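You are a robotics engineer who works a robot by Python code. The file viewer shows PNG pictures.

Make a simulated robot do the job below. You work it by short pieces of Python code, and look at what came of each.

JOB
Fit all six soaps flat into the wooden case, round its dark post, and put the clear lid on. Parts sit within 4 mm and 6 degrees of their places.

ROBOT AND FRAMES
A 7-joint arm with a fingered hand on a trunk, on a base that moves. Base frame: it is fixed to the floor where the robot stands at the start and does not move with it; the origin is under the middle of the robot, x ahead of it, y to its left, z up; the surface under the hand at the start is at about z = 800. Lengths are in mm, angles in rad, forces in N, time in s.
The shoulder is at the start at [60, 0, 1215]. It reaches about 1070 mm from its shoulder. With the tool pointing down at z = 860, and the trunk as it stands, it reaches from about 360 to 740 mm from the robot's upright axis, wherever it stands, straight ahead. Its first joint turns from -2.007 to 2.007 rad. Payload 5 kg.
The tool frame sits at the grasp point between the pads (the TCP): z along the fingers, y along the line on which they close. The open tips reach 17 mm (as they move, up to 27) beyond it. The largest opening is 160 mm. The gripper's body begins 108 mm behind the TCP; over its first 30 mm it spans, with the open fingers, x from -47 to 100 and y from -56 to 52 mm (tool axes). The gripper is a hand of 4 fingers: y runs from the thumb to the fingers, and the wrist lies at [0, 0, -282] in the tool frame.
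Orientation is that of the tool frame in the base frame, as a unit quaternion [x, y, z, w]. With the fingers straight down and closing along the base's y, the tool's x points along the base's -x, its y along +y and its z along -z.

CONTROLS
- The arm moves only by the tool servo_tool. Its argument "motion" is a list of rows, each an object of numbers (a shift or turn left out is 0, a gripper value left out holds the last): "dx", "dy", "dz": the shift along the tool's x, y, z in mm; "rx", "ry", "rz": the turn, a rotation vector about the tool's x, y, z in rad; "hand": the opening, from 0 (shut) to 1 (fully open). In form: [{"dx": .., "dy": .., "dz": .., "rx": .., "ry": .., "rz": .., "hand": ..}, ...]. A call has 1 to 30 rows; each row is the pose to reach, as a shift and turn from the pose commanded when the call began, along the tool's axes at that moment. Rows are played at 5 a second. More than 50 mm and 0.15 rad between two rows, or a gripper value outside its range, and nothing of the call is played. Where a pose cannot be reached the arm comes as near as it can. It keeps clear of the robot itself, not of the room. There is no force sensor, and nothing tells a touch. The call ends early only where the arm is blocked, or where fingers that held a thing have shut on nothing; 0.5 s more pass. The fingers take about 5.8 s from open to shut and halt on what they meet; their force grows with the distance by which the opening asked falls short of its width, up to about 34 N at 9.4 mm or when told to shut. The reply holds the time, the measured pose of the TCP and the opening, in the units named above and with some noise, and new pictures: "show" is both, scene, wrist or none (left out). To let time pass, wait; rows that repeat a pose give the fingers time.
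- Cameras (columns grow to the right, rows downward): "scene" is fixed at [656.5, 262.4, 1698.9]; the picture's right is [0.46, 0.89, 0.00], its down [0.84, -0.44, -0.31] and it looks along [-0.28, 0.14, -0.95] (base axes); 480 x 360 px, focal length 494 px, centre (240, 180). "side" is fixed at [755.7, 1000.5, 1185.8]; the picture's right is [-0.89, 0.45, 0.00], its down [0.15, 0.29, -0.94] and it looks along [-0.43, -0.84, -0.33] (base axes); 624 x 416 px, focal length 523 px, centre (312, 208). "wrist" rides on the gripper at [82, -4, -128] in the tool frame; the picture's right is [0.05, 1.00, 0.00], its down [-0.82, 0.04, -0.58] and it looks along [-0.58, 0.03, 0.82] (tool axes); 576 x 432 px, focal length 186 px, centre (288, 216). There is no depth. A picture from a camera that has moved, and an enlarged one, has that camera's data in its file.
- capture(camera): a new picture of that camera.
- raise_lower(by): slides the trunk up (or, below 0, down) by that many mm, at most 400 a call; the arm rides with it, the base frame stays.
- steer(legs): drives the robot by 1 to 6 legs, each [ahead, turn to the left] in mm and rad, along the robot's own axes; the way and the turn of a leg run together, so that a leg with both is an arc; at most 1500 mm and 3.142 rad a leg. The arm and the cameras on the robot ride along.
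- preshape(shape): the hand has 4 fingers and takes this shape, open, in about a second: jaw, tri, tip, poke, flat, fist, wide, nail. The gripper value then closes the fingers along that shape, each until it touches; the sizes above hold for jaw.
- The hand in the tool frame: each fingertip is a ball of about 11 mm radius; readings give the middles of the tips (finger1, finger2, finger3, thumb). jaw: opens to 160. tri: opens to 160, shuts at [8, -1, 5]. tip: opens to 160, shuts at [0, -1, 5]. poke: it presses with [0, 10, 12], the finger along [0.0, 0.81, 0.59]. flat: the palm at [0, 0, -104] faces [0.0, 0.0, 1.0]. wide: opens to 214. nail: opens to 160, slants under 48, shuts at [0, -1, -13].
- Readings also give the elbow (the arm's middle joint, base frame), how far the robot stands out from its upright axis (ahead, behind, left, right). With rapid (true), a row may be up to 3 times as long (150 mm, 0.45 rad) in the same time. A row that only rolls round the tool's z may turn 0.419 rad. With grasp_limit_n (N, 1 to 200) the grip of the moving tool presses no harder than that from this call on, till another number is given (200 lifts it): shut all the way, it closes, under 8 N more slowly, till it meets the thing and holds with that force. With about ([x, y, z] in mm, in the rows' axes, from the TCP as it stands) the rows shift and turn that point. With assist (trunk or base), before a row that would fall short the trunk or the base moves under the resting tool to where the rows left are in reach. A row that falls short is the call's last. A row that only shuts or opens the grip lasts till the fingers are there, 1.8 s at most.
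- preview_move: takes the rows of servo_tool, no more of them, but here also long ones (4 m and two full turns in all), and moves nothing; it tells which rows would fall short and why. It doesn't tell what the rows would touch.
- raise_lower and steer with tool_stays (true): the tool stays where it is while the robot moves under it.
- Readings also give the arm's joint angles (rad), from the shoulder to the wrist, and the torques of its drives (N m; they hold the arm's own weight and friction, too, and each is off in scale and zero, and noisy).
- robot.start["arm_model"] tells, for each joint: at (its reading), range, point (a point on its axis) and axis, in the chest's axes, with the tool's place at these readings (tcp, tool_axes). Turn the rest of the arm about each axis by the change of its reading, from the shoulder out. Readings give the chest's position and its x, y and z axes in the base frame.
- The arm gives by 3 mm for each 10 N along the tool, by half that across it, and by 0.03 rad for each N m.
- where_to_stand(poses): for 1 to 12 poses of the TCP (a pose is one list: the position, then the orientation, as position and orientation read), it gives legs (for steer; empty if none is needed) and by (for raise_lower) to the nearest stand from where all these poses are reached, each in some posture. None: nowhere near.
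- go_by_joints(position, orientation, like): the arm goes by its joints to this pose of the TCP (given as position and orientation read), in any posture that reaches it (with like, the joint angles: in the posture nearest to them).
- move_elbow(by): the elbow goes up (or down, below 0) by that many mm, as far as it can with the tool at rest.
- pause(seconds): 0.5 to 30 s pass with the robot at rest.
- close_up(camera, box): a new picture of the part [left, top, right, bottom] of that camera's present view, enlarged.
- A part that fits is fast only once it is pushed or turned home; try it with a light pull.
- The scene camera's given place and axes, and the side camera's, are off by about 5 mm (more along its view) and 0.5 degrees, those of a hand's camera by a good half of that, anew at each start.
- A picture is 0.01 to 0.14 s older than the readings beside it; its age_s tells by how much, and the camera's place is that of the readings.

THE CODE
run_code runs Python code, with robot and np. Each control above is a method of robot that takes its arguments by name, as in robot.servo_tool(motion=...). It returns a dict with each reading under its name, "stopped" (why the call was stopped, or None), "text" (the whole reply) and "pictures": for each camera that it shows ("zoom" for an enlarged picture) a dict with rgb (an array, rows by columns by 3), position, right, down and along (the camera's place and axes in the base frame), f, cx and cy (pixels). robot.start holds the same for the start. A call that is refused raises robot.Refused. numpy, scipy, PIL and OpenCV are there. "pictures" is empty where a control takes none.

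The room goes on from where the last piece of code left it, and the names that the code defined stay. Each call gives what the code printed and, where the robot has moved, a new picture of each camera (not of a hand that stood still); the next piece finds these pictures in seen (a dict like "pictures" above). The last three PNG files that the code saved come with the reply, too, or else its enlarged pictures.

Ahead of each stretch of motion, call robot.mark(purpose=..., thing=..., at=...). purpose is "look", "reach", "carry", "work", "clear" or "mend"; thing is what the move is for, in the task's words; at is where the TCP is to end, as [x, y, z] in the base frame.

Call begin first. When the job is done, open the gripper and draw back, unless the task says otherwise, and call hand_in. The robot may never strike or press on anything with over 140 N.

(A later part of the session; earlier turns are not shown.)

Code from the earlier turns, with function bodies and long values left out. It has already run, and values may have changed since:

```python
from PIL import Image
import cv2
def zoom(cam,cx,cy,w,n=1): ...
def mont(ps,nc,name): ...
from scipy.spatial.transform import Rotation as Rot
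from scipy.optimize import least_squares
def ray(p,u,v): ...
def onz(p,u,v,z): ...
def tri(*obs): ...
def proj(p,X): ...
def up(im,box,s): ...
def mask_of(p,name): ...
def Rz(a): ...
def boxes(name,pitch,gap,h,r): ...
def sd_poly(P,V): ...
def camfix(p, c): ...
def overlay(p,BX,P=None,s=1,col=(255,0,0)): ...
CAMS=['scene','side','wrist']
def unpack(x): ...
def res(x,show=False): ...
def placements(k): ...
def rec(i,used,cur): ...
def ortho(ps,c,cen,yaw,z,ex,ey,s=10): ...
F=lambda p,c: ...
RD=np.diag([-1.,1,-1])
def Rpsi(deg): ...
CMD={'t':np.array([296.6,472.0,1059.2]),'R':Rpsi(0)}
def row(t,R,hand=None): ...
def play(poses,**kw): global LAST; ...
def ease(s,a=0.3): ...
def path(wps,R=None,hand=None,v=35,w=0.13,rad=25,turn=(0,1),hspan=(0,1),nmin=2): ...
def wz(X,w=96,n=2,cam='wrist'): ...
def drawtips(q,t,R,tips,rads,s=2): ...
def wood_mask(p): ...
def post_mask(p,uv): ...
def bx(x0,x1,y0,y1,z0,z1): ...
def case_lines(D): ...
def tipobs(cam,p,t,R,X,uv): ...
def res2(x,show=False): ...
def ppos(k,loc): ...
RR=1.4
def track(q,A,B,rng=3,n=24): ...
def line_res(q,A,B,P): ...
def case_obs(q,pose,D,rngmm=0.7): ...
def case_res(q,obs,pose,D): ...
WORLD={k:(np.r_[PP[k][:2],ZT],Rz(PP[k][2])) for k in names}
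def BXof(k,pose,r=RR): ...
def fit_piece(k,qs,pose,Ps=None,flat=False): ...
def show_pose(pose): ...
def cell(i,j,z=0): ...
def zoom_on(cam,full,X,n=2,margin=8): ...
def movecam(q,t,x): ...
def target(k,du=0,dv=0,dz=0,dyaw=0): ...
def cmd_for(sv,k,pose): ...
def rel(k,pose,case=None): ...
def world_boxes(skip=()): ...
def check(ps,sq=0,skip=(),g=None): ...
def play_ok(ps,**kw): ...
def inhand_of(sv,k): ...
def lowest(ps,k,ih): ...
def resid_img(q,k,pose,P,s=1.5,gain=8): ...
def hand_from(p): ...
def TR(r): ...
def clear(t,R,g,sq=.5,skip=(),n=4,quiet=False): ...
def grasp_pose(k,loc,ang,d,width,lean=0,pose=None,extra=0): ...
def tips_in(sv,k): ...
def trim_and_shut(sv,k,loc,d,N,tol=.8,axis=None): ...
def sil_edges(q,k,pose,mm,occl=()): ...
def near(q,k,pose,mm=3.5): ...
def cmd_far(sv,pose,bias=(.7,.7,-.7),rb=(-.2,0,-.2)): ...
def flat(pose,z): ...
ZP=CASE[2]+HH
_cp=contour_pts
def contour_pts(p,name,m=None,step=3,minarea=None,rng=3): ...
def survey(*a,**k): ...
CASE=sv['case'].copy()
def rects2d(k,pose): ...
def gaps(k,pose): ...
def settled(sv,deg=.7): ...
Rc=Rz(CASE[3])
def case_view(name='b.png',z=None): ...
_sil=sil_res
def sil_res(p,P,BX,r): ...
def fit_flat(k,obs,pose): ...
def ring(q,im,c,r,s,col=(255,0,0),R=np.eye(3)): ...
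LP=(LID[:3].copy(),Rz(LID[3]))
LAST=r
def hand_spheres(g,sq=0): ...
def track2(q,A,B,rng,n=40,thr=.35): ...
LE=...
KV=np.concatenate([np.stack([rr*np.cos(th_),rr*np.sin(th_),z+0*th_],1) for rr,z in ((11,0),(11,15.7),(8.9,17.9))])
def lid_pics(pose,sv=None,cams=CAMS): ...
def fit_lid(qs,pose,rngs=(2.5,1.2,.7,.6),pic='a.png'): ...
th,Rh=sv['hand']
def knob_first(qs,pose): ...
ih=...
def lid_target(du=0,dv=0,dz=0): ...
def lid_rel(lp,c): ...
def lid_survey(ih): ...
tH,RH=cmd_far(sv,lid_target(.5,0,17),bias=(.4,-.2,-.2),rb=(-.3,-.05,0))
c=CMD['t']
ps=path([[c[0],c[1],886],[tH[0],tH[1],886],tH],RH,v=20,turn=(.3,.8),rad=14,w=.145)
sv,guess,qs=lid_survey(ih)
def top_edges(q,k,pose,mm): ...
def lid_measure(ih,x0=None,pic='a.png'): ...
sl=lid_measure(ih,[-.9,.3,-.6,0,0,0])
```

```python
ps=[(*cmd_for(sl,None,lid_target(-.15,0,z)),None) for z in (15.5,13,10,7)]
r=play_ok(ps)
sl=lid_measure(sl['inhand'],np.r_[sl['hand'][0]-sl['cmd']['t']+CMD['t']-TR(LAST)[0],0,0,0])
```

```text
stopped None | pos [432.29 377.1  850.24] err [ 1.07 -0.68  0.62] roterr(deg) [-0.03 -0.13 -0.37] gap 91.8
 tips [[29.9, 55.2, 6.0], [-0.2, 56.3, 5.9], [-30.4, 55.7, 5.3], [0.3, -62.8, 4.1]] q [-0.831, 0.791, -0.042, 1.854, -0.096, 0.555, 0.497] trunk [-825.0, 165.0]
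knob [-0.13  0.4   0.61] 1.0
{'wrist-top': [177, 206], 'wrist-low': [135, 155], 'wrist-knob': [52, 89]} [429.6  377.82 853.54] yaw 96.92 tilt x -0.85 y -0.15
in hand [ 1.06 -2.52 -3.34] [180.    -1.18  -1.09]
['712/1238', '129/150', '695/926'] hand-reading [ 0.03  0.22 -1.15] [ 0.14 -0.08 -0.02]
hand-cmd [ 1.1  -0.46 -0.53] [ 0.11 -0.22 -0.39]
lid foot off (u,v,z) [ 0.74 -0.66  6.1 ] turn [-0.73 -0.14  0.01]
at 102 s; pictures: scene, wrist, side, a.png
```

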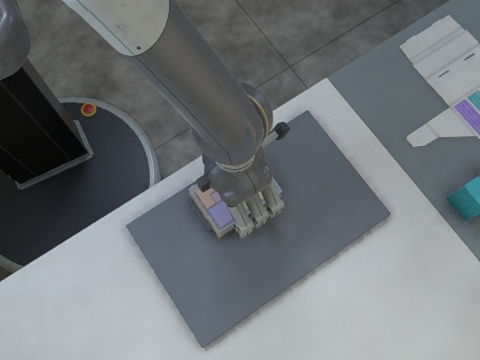

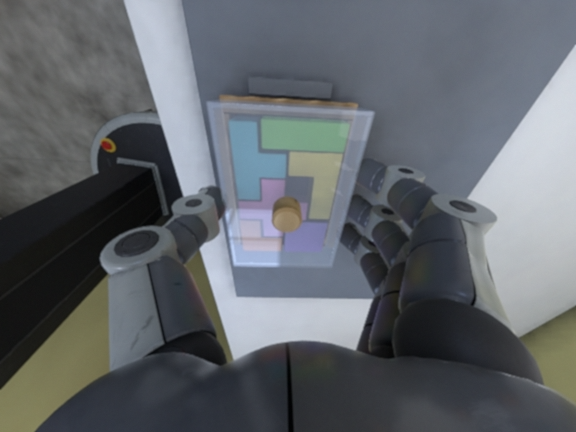

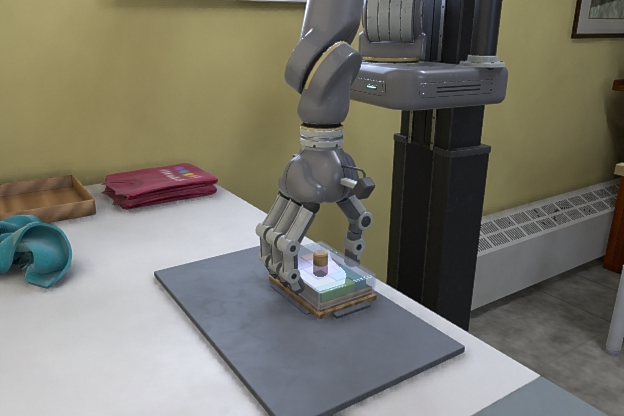

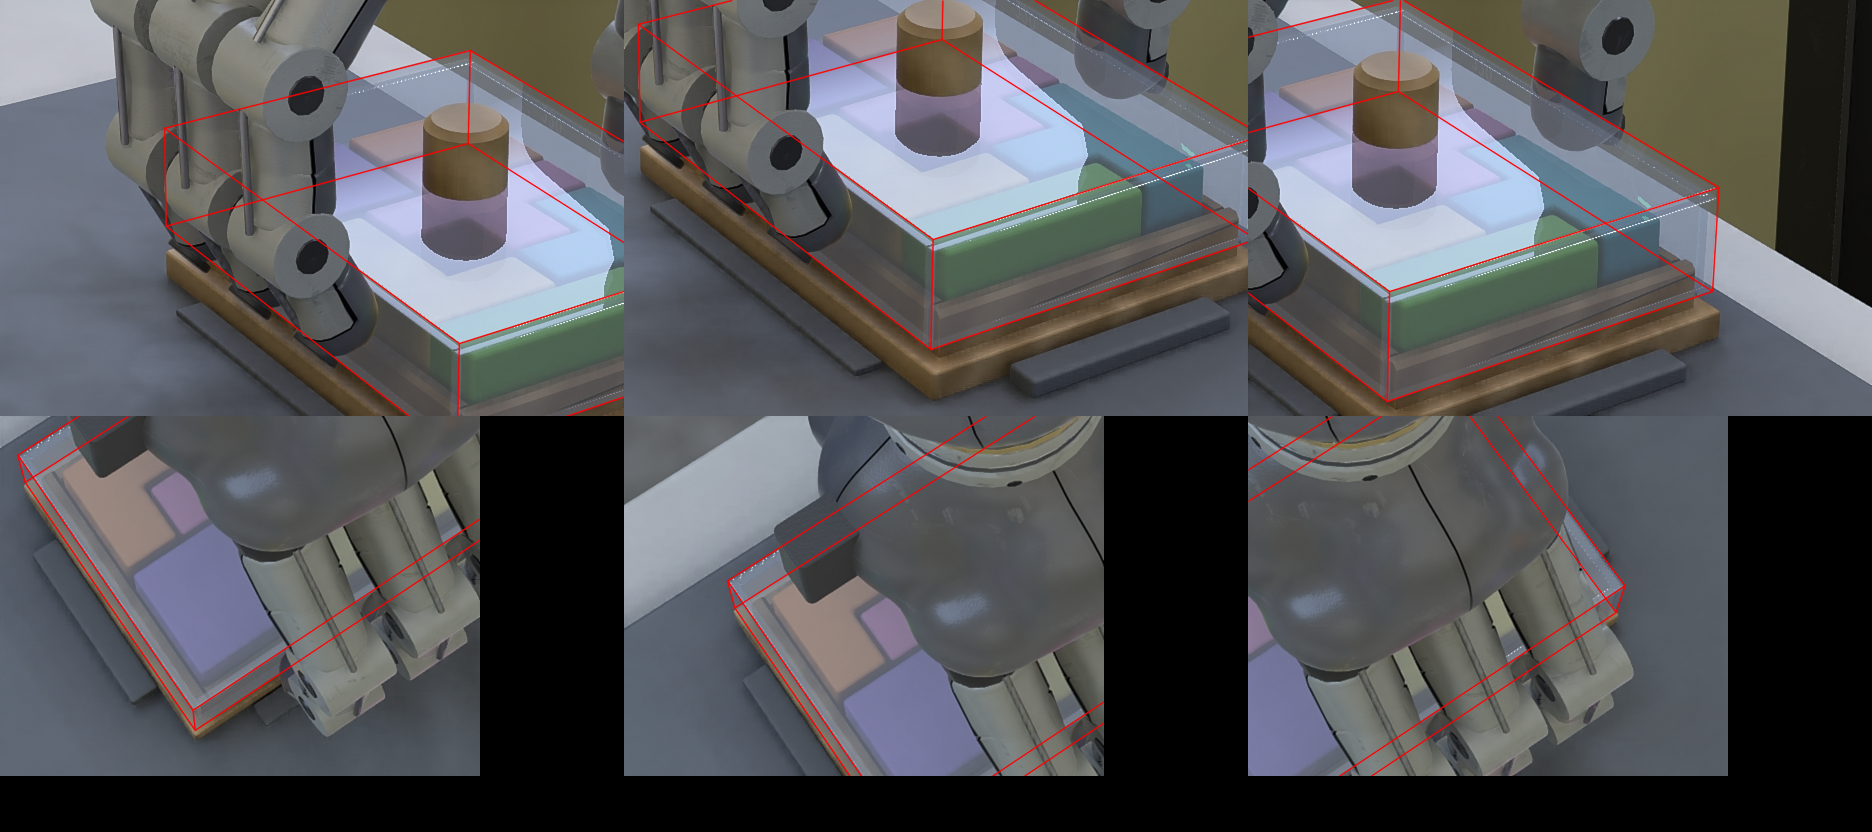

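```python
c=CMD['t']; R=CMD['R']
r=play_ok([(c+Rc@[-.6,.5,-3.2],R,None),(c+Rc@[-.7,.6,-6],R,None),(c+Rc@[-.7,.6,-7.8],R,None)])
ih=sl['inhand']; ih=(ih[0]+[0,0,-1],Rot.from_rotvec([0,np.radians(1),0]).as_matrix()@ih[1])
sl=lid_measure(ih,np.r_[sl['hand'][0]-sl['cmd']['t']+CMD['t']-TR(LAST)[0]+[0,0,.6],0,0,0])
```

```text
stopped None | pos [432.36 378.29 842.39] err [ 1.9  -0.    0.56] roterr(deg) [ 0.09 -0.16 -0.3 ] gap 91.8
 tips [[29.9, 55.2, 6.0], [-0.2, 56.3, 5.9], [-30.4, 55.7, 5.3], [0.3, -62.8, 4.1]] q [-0.833, 0.806, -0.04, 1.85, -0.091, 0.541, 0.503] trunk [-825.0, 165.0]
knob [-0.    0.04 -0.24] 0.9943181818181818
{'wrist-top': [145, 173], 'wrist-low': [75, 107], 'wrist-knob': [88, 89]} [429.6  378.95 846.29] yaw 96.97 tilt x 0.13 y 0.16
in hand [ 1.02 -2.57 -3.95] [179.98  -0.29  -1.32]
['613/1243', '137/150', '616/811'] hand-reading [-0.96 -0.04  0.4 ] [-0.15 -0.34 -0.  ]
hand-cmd [ 0.93 -0.04  0.96] [-0.06 -0.5  -0.3 ]
lid foot off (u,v,z) [-0.14  0.67  0.39] turn [-0.05 -0.17  0.08]
at 103 s; pictures: scene, wrist, side, a.png
```

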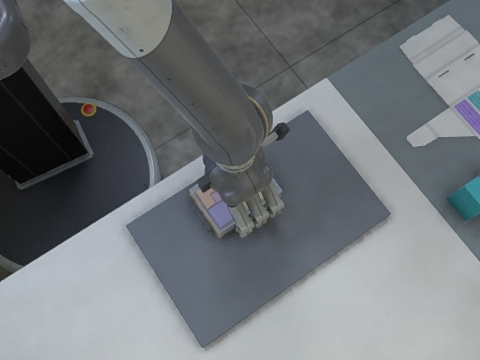

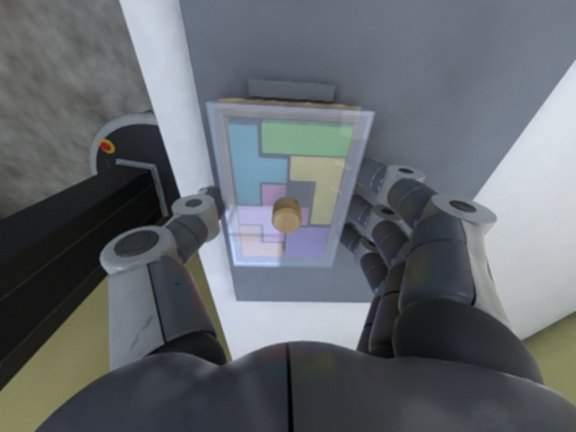

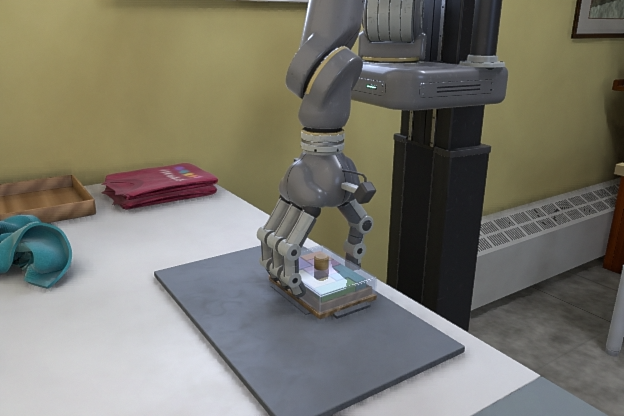

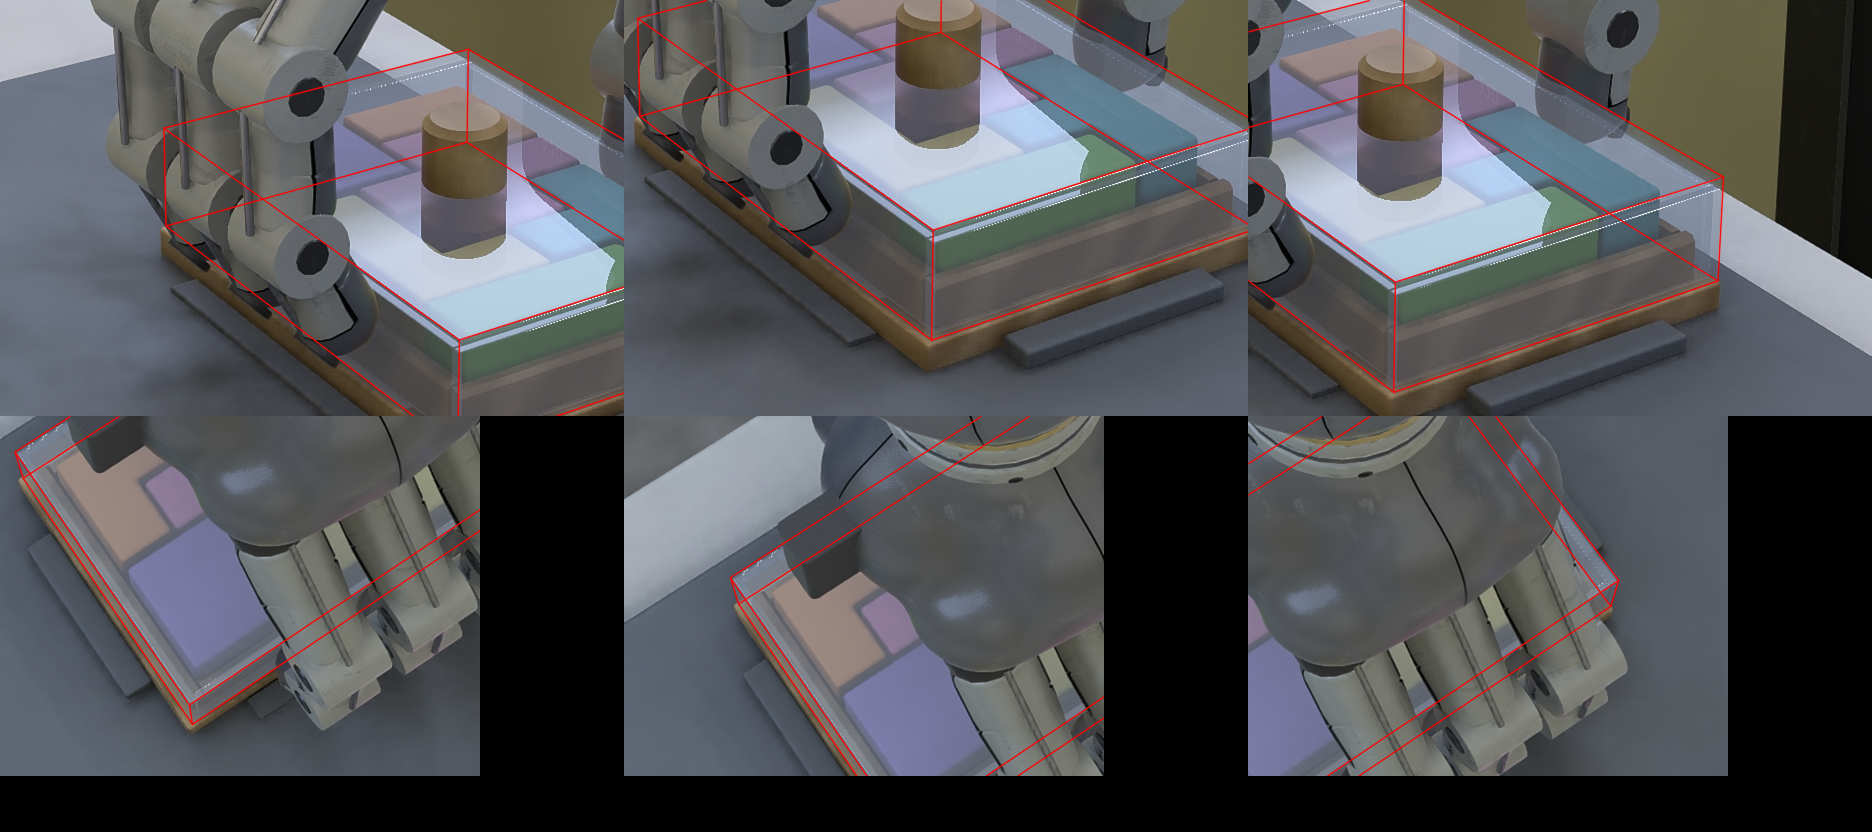

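```python
c=CMD['t']; end=[375.,450.,985.]
robot.mark(purpose='clear',thing='clear lid',at=end)
r=play_ok([(c+Rc@[-1.5,0,0],CMD['R'],114/160)]*5)
assert r['finger_gap']>108
c=CMD['t']; r=play_ok(path([[c[0],c[1],925],end],hand=125/160,v=28,rad=30))
ps_=case_view('b.png',ZP)
qs=lid_pics(lid_target(),None,['scene','side'])
lp=fit_lid(qs,lid_target(0,.4,0),(1.0,.7,.5),pic=None); lid_rel(lp,CASE)
a=zoom('side',322,280,130,3); Image.fromarray(up(a['rgb'],[0,0,624,416],2.3)).save('a.png')
for k in WORLD: rel(k,WORLD[k])
```

```text
stopped None | pos [430.32 377.65 841.  ] err [ 1.35 -0.46 -0.83] roterr(deg) [-0.02 -0.34 -0.26] gap 113.4
 tips [[30.0, 66.6, 7.1], [0.2, 66.4, 5.8], [-30.4, 68.0, 6.2], [-0.2, -70.4, 4.7]] q [-0.834, 0.806, -0.042, 1.854, -0.091, 0.538, 0.506] trunk [-825.0, 165.0]
stopped None | pos [375.95 451.11 985.2 ] err [0.95 1.11 0.2 ] roterr(deg) [-0.11 -0.24 -0.35] gap 123.9
 tips [[30.5, 73.3, 5.6], [0.0, 73.1, 7.0], [-29.7, 72.0, 6.9], [0.1, -75.4, 3.9]] q [-1.016, 0.567, -0.061, 1.794, -0.204, 0.888, 0.588] trunk [-825.0, 165.0]
{'scene-top': [262, 282], 'scene-low': [222, 259], 'side-top': [301, 438], 'side-low': [139, 230], 'scene-knob': [38, 38], 'side-knob': [39, 50]} [428.34 378.83 846.19] yaw 97.03 tilt x 0.23 y -0.37
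lid foot off (u,v,z) [-0.31  0.75 -0.09] turn [ 0.18 -0.4   0.14]
green off its place (u,v,z) [ 0.57  0.91 -0.  ] turn (u,v,z) deg [ 0.    0.   -0.15]
teal off its place (u,v,z) [-0.32 -0.88 -0.  ] turn (u,v,z) deg [0.   0.   0.39]
yellow off its place (u,v,z) [ 0.57  1.52 -0.  ] turn (u,v,z) deg [0.   0.   0.35]
pink off its place (u,v,z) [-0.32 -0.68 -0.  ] turn (u,v,z) deg [0.  0.  0.3]
purple off its place (u,v,z) [ 0.43 -1.01 -0.  ] turn (u,v,z) deg [ 0.    0.   -0.02]
orange off its place (u,v,z) [-1.08 -0.71 -0.  ] turn (u,v,z) deg [0.   0.   0.12]
at 107 s; pictures: scene, wrist, side, b.png, a.png
```

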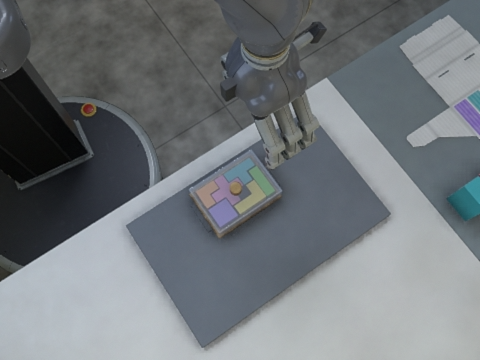

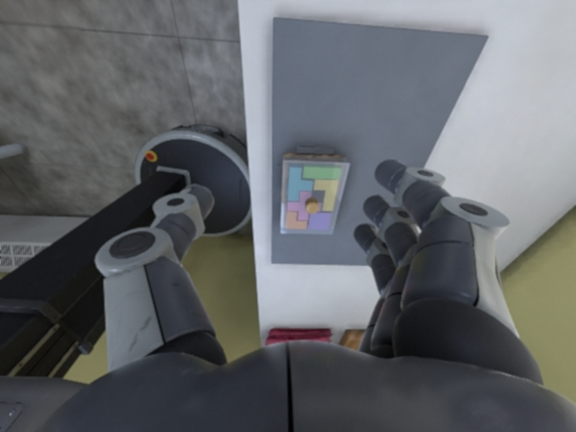

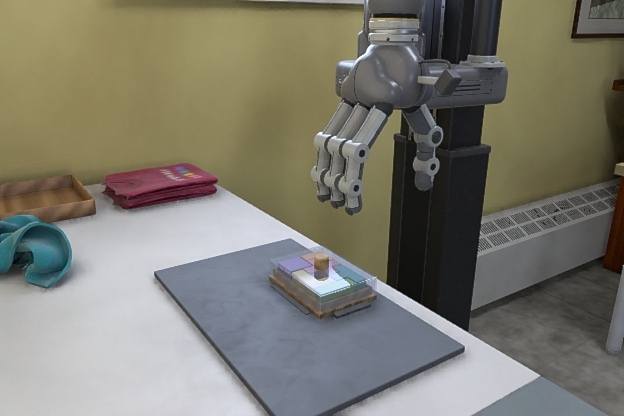

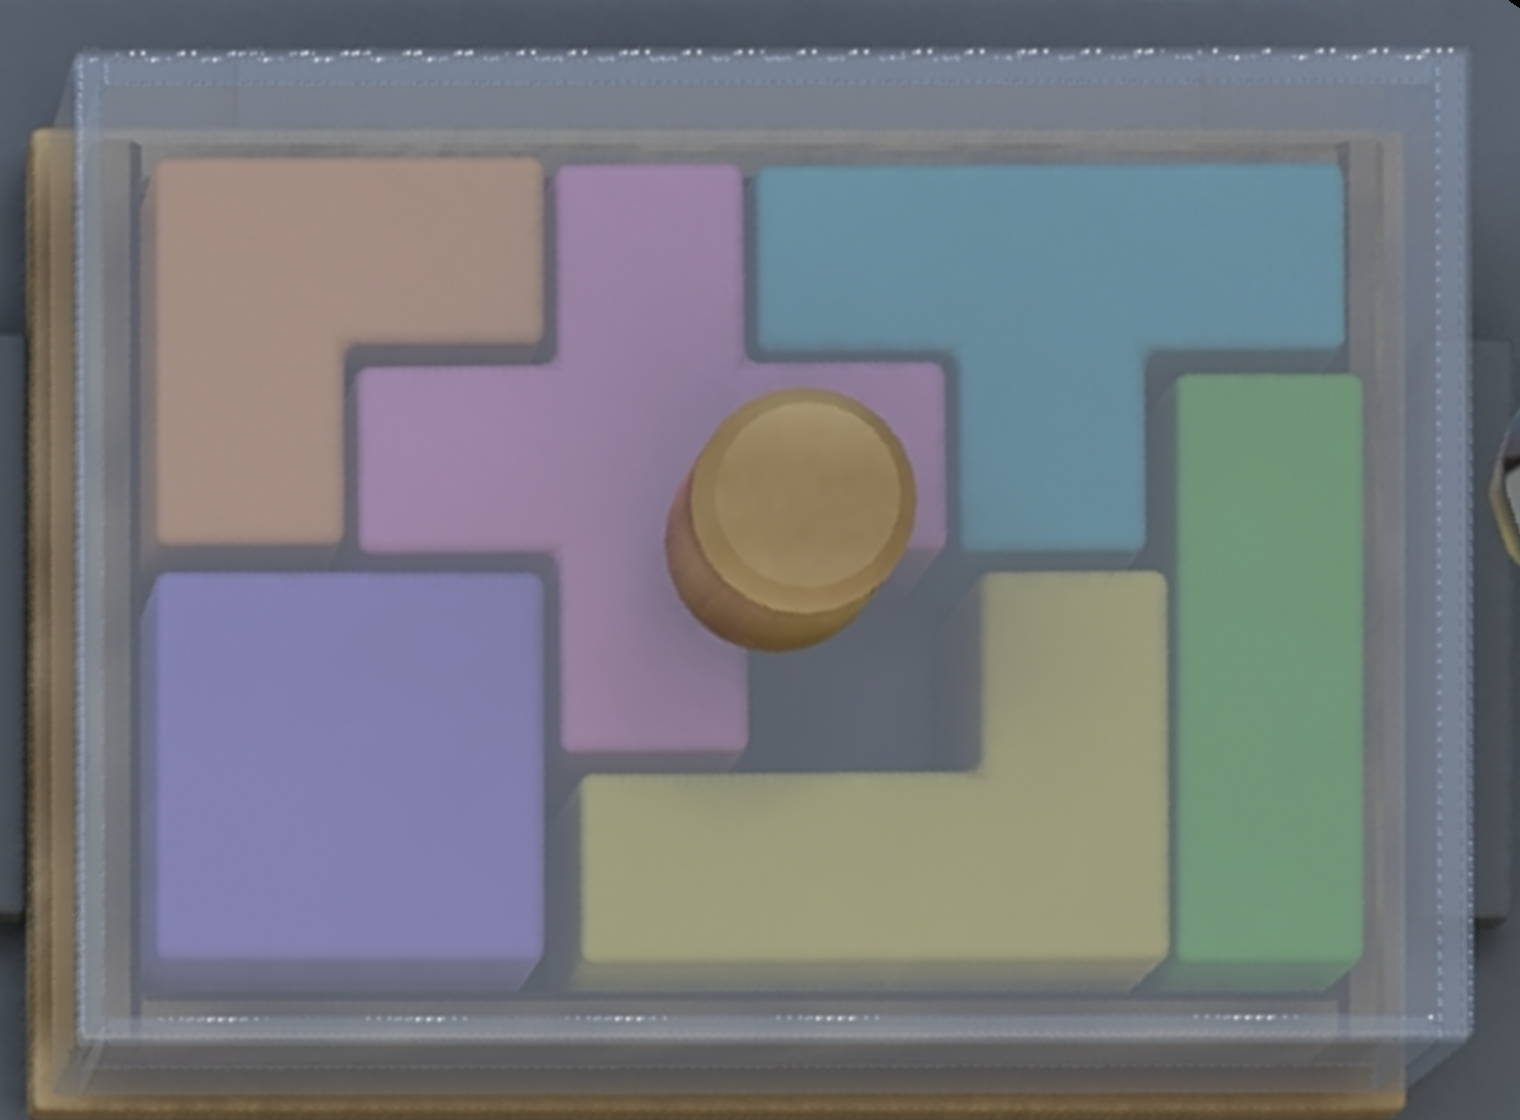

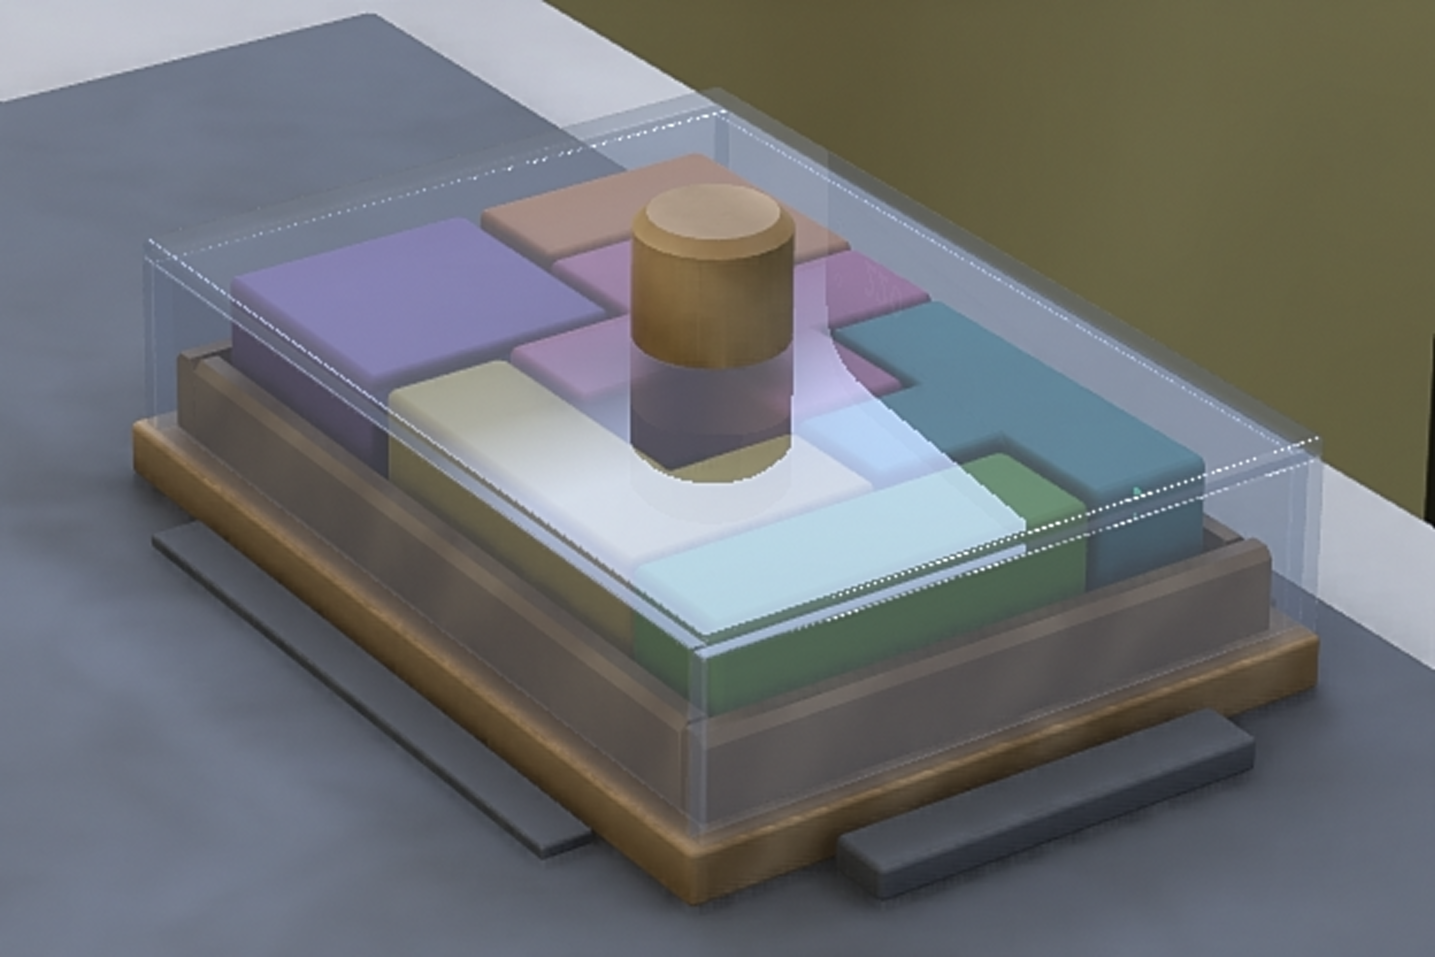

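Request:
hand_in()

```text
Handed in.
```

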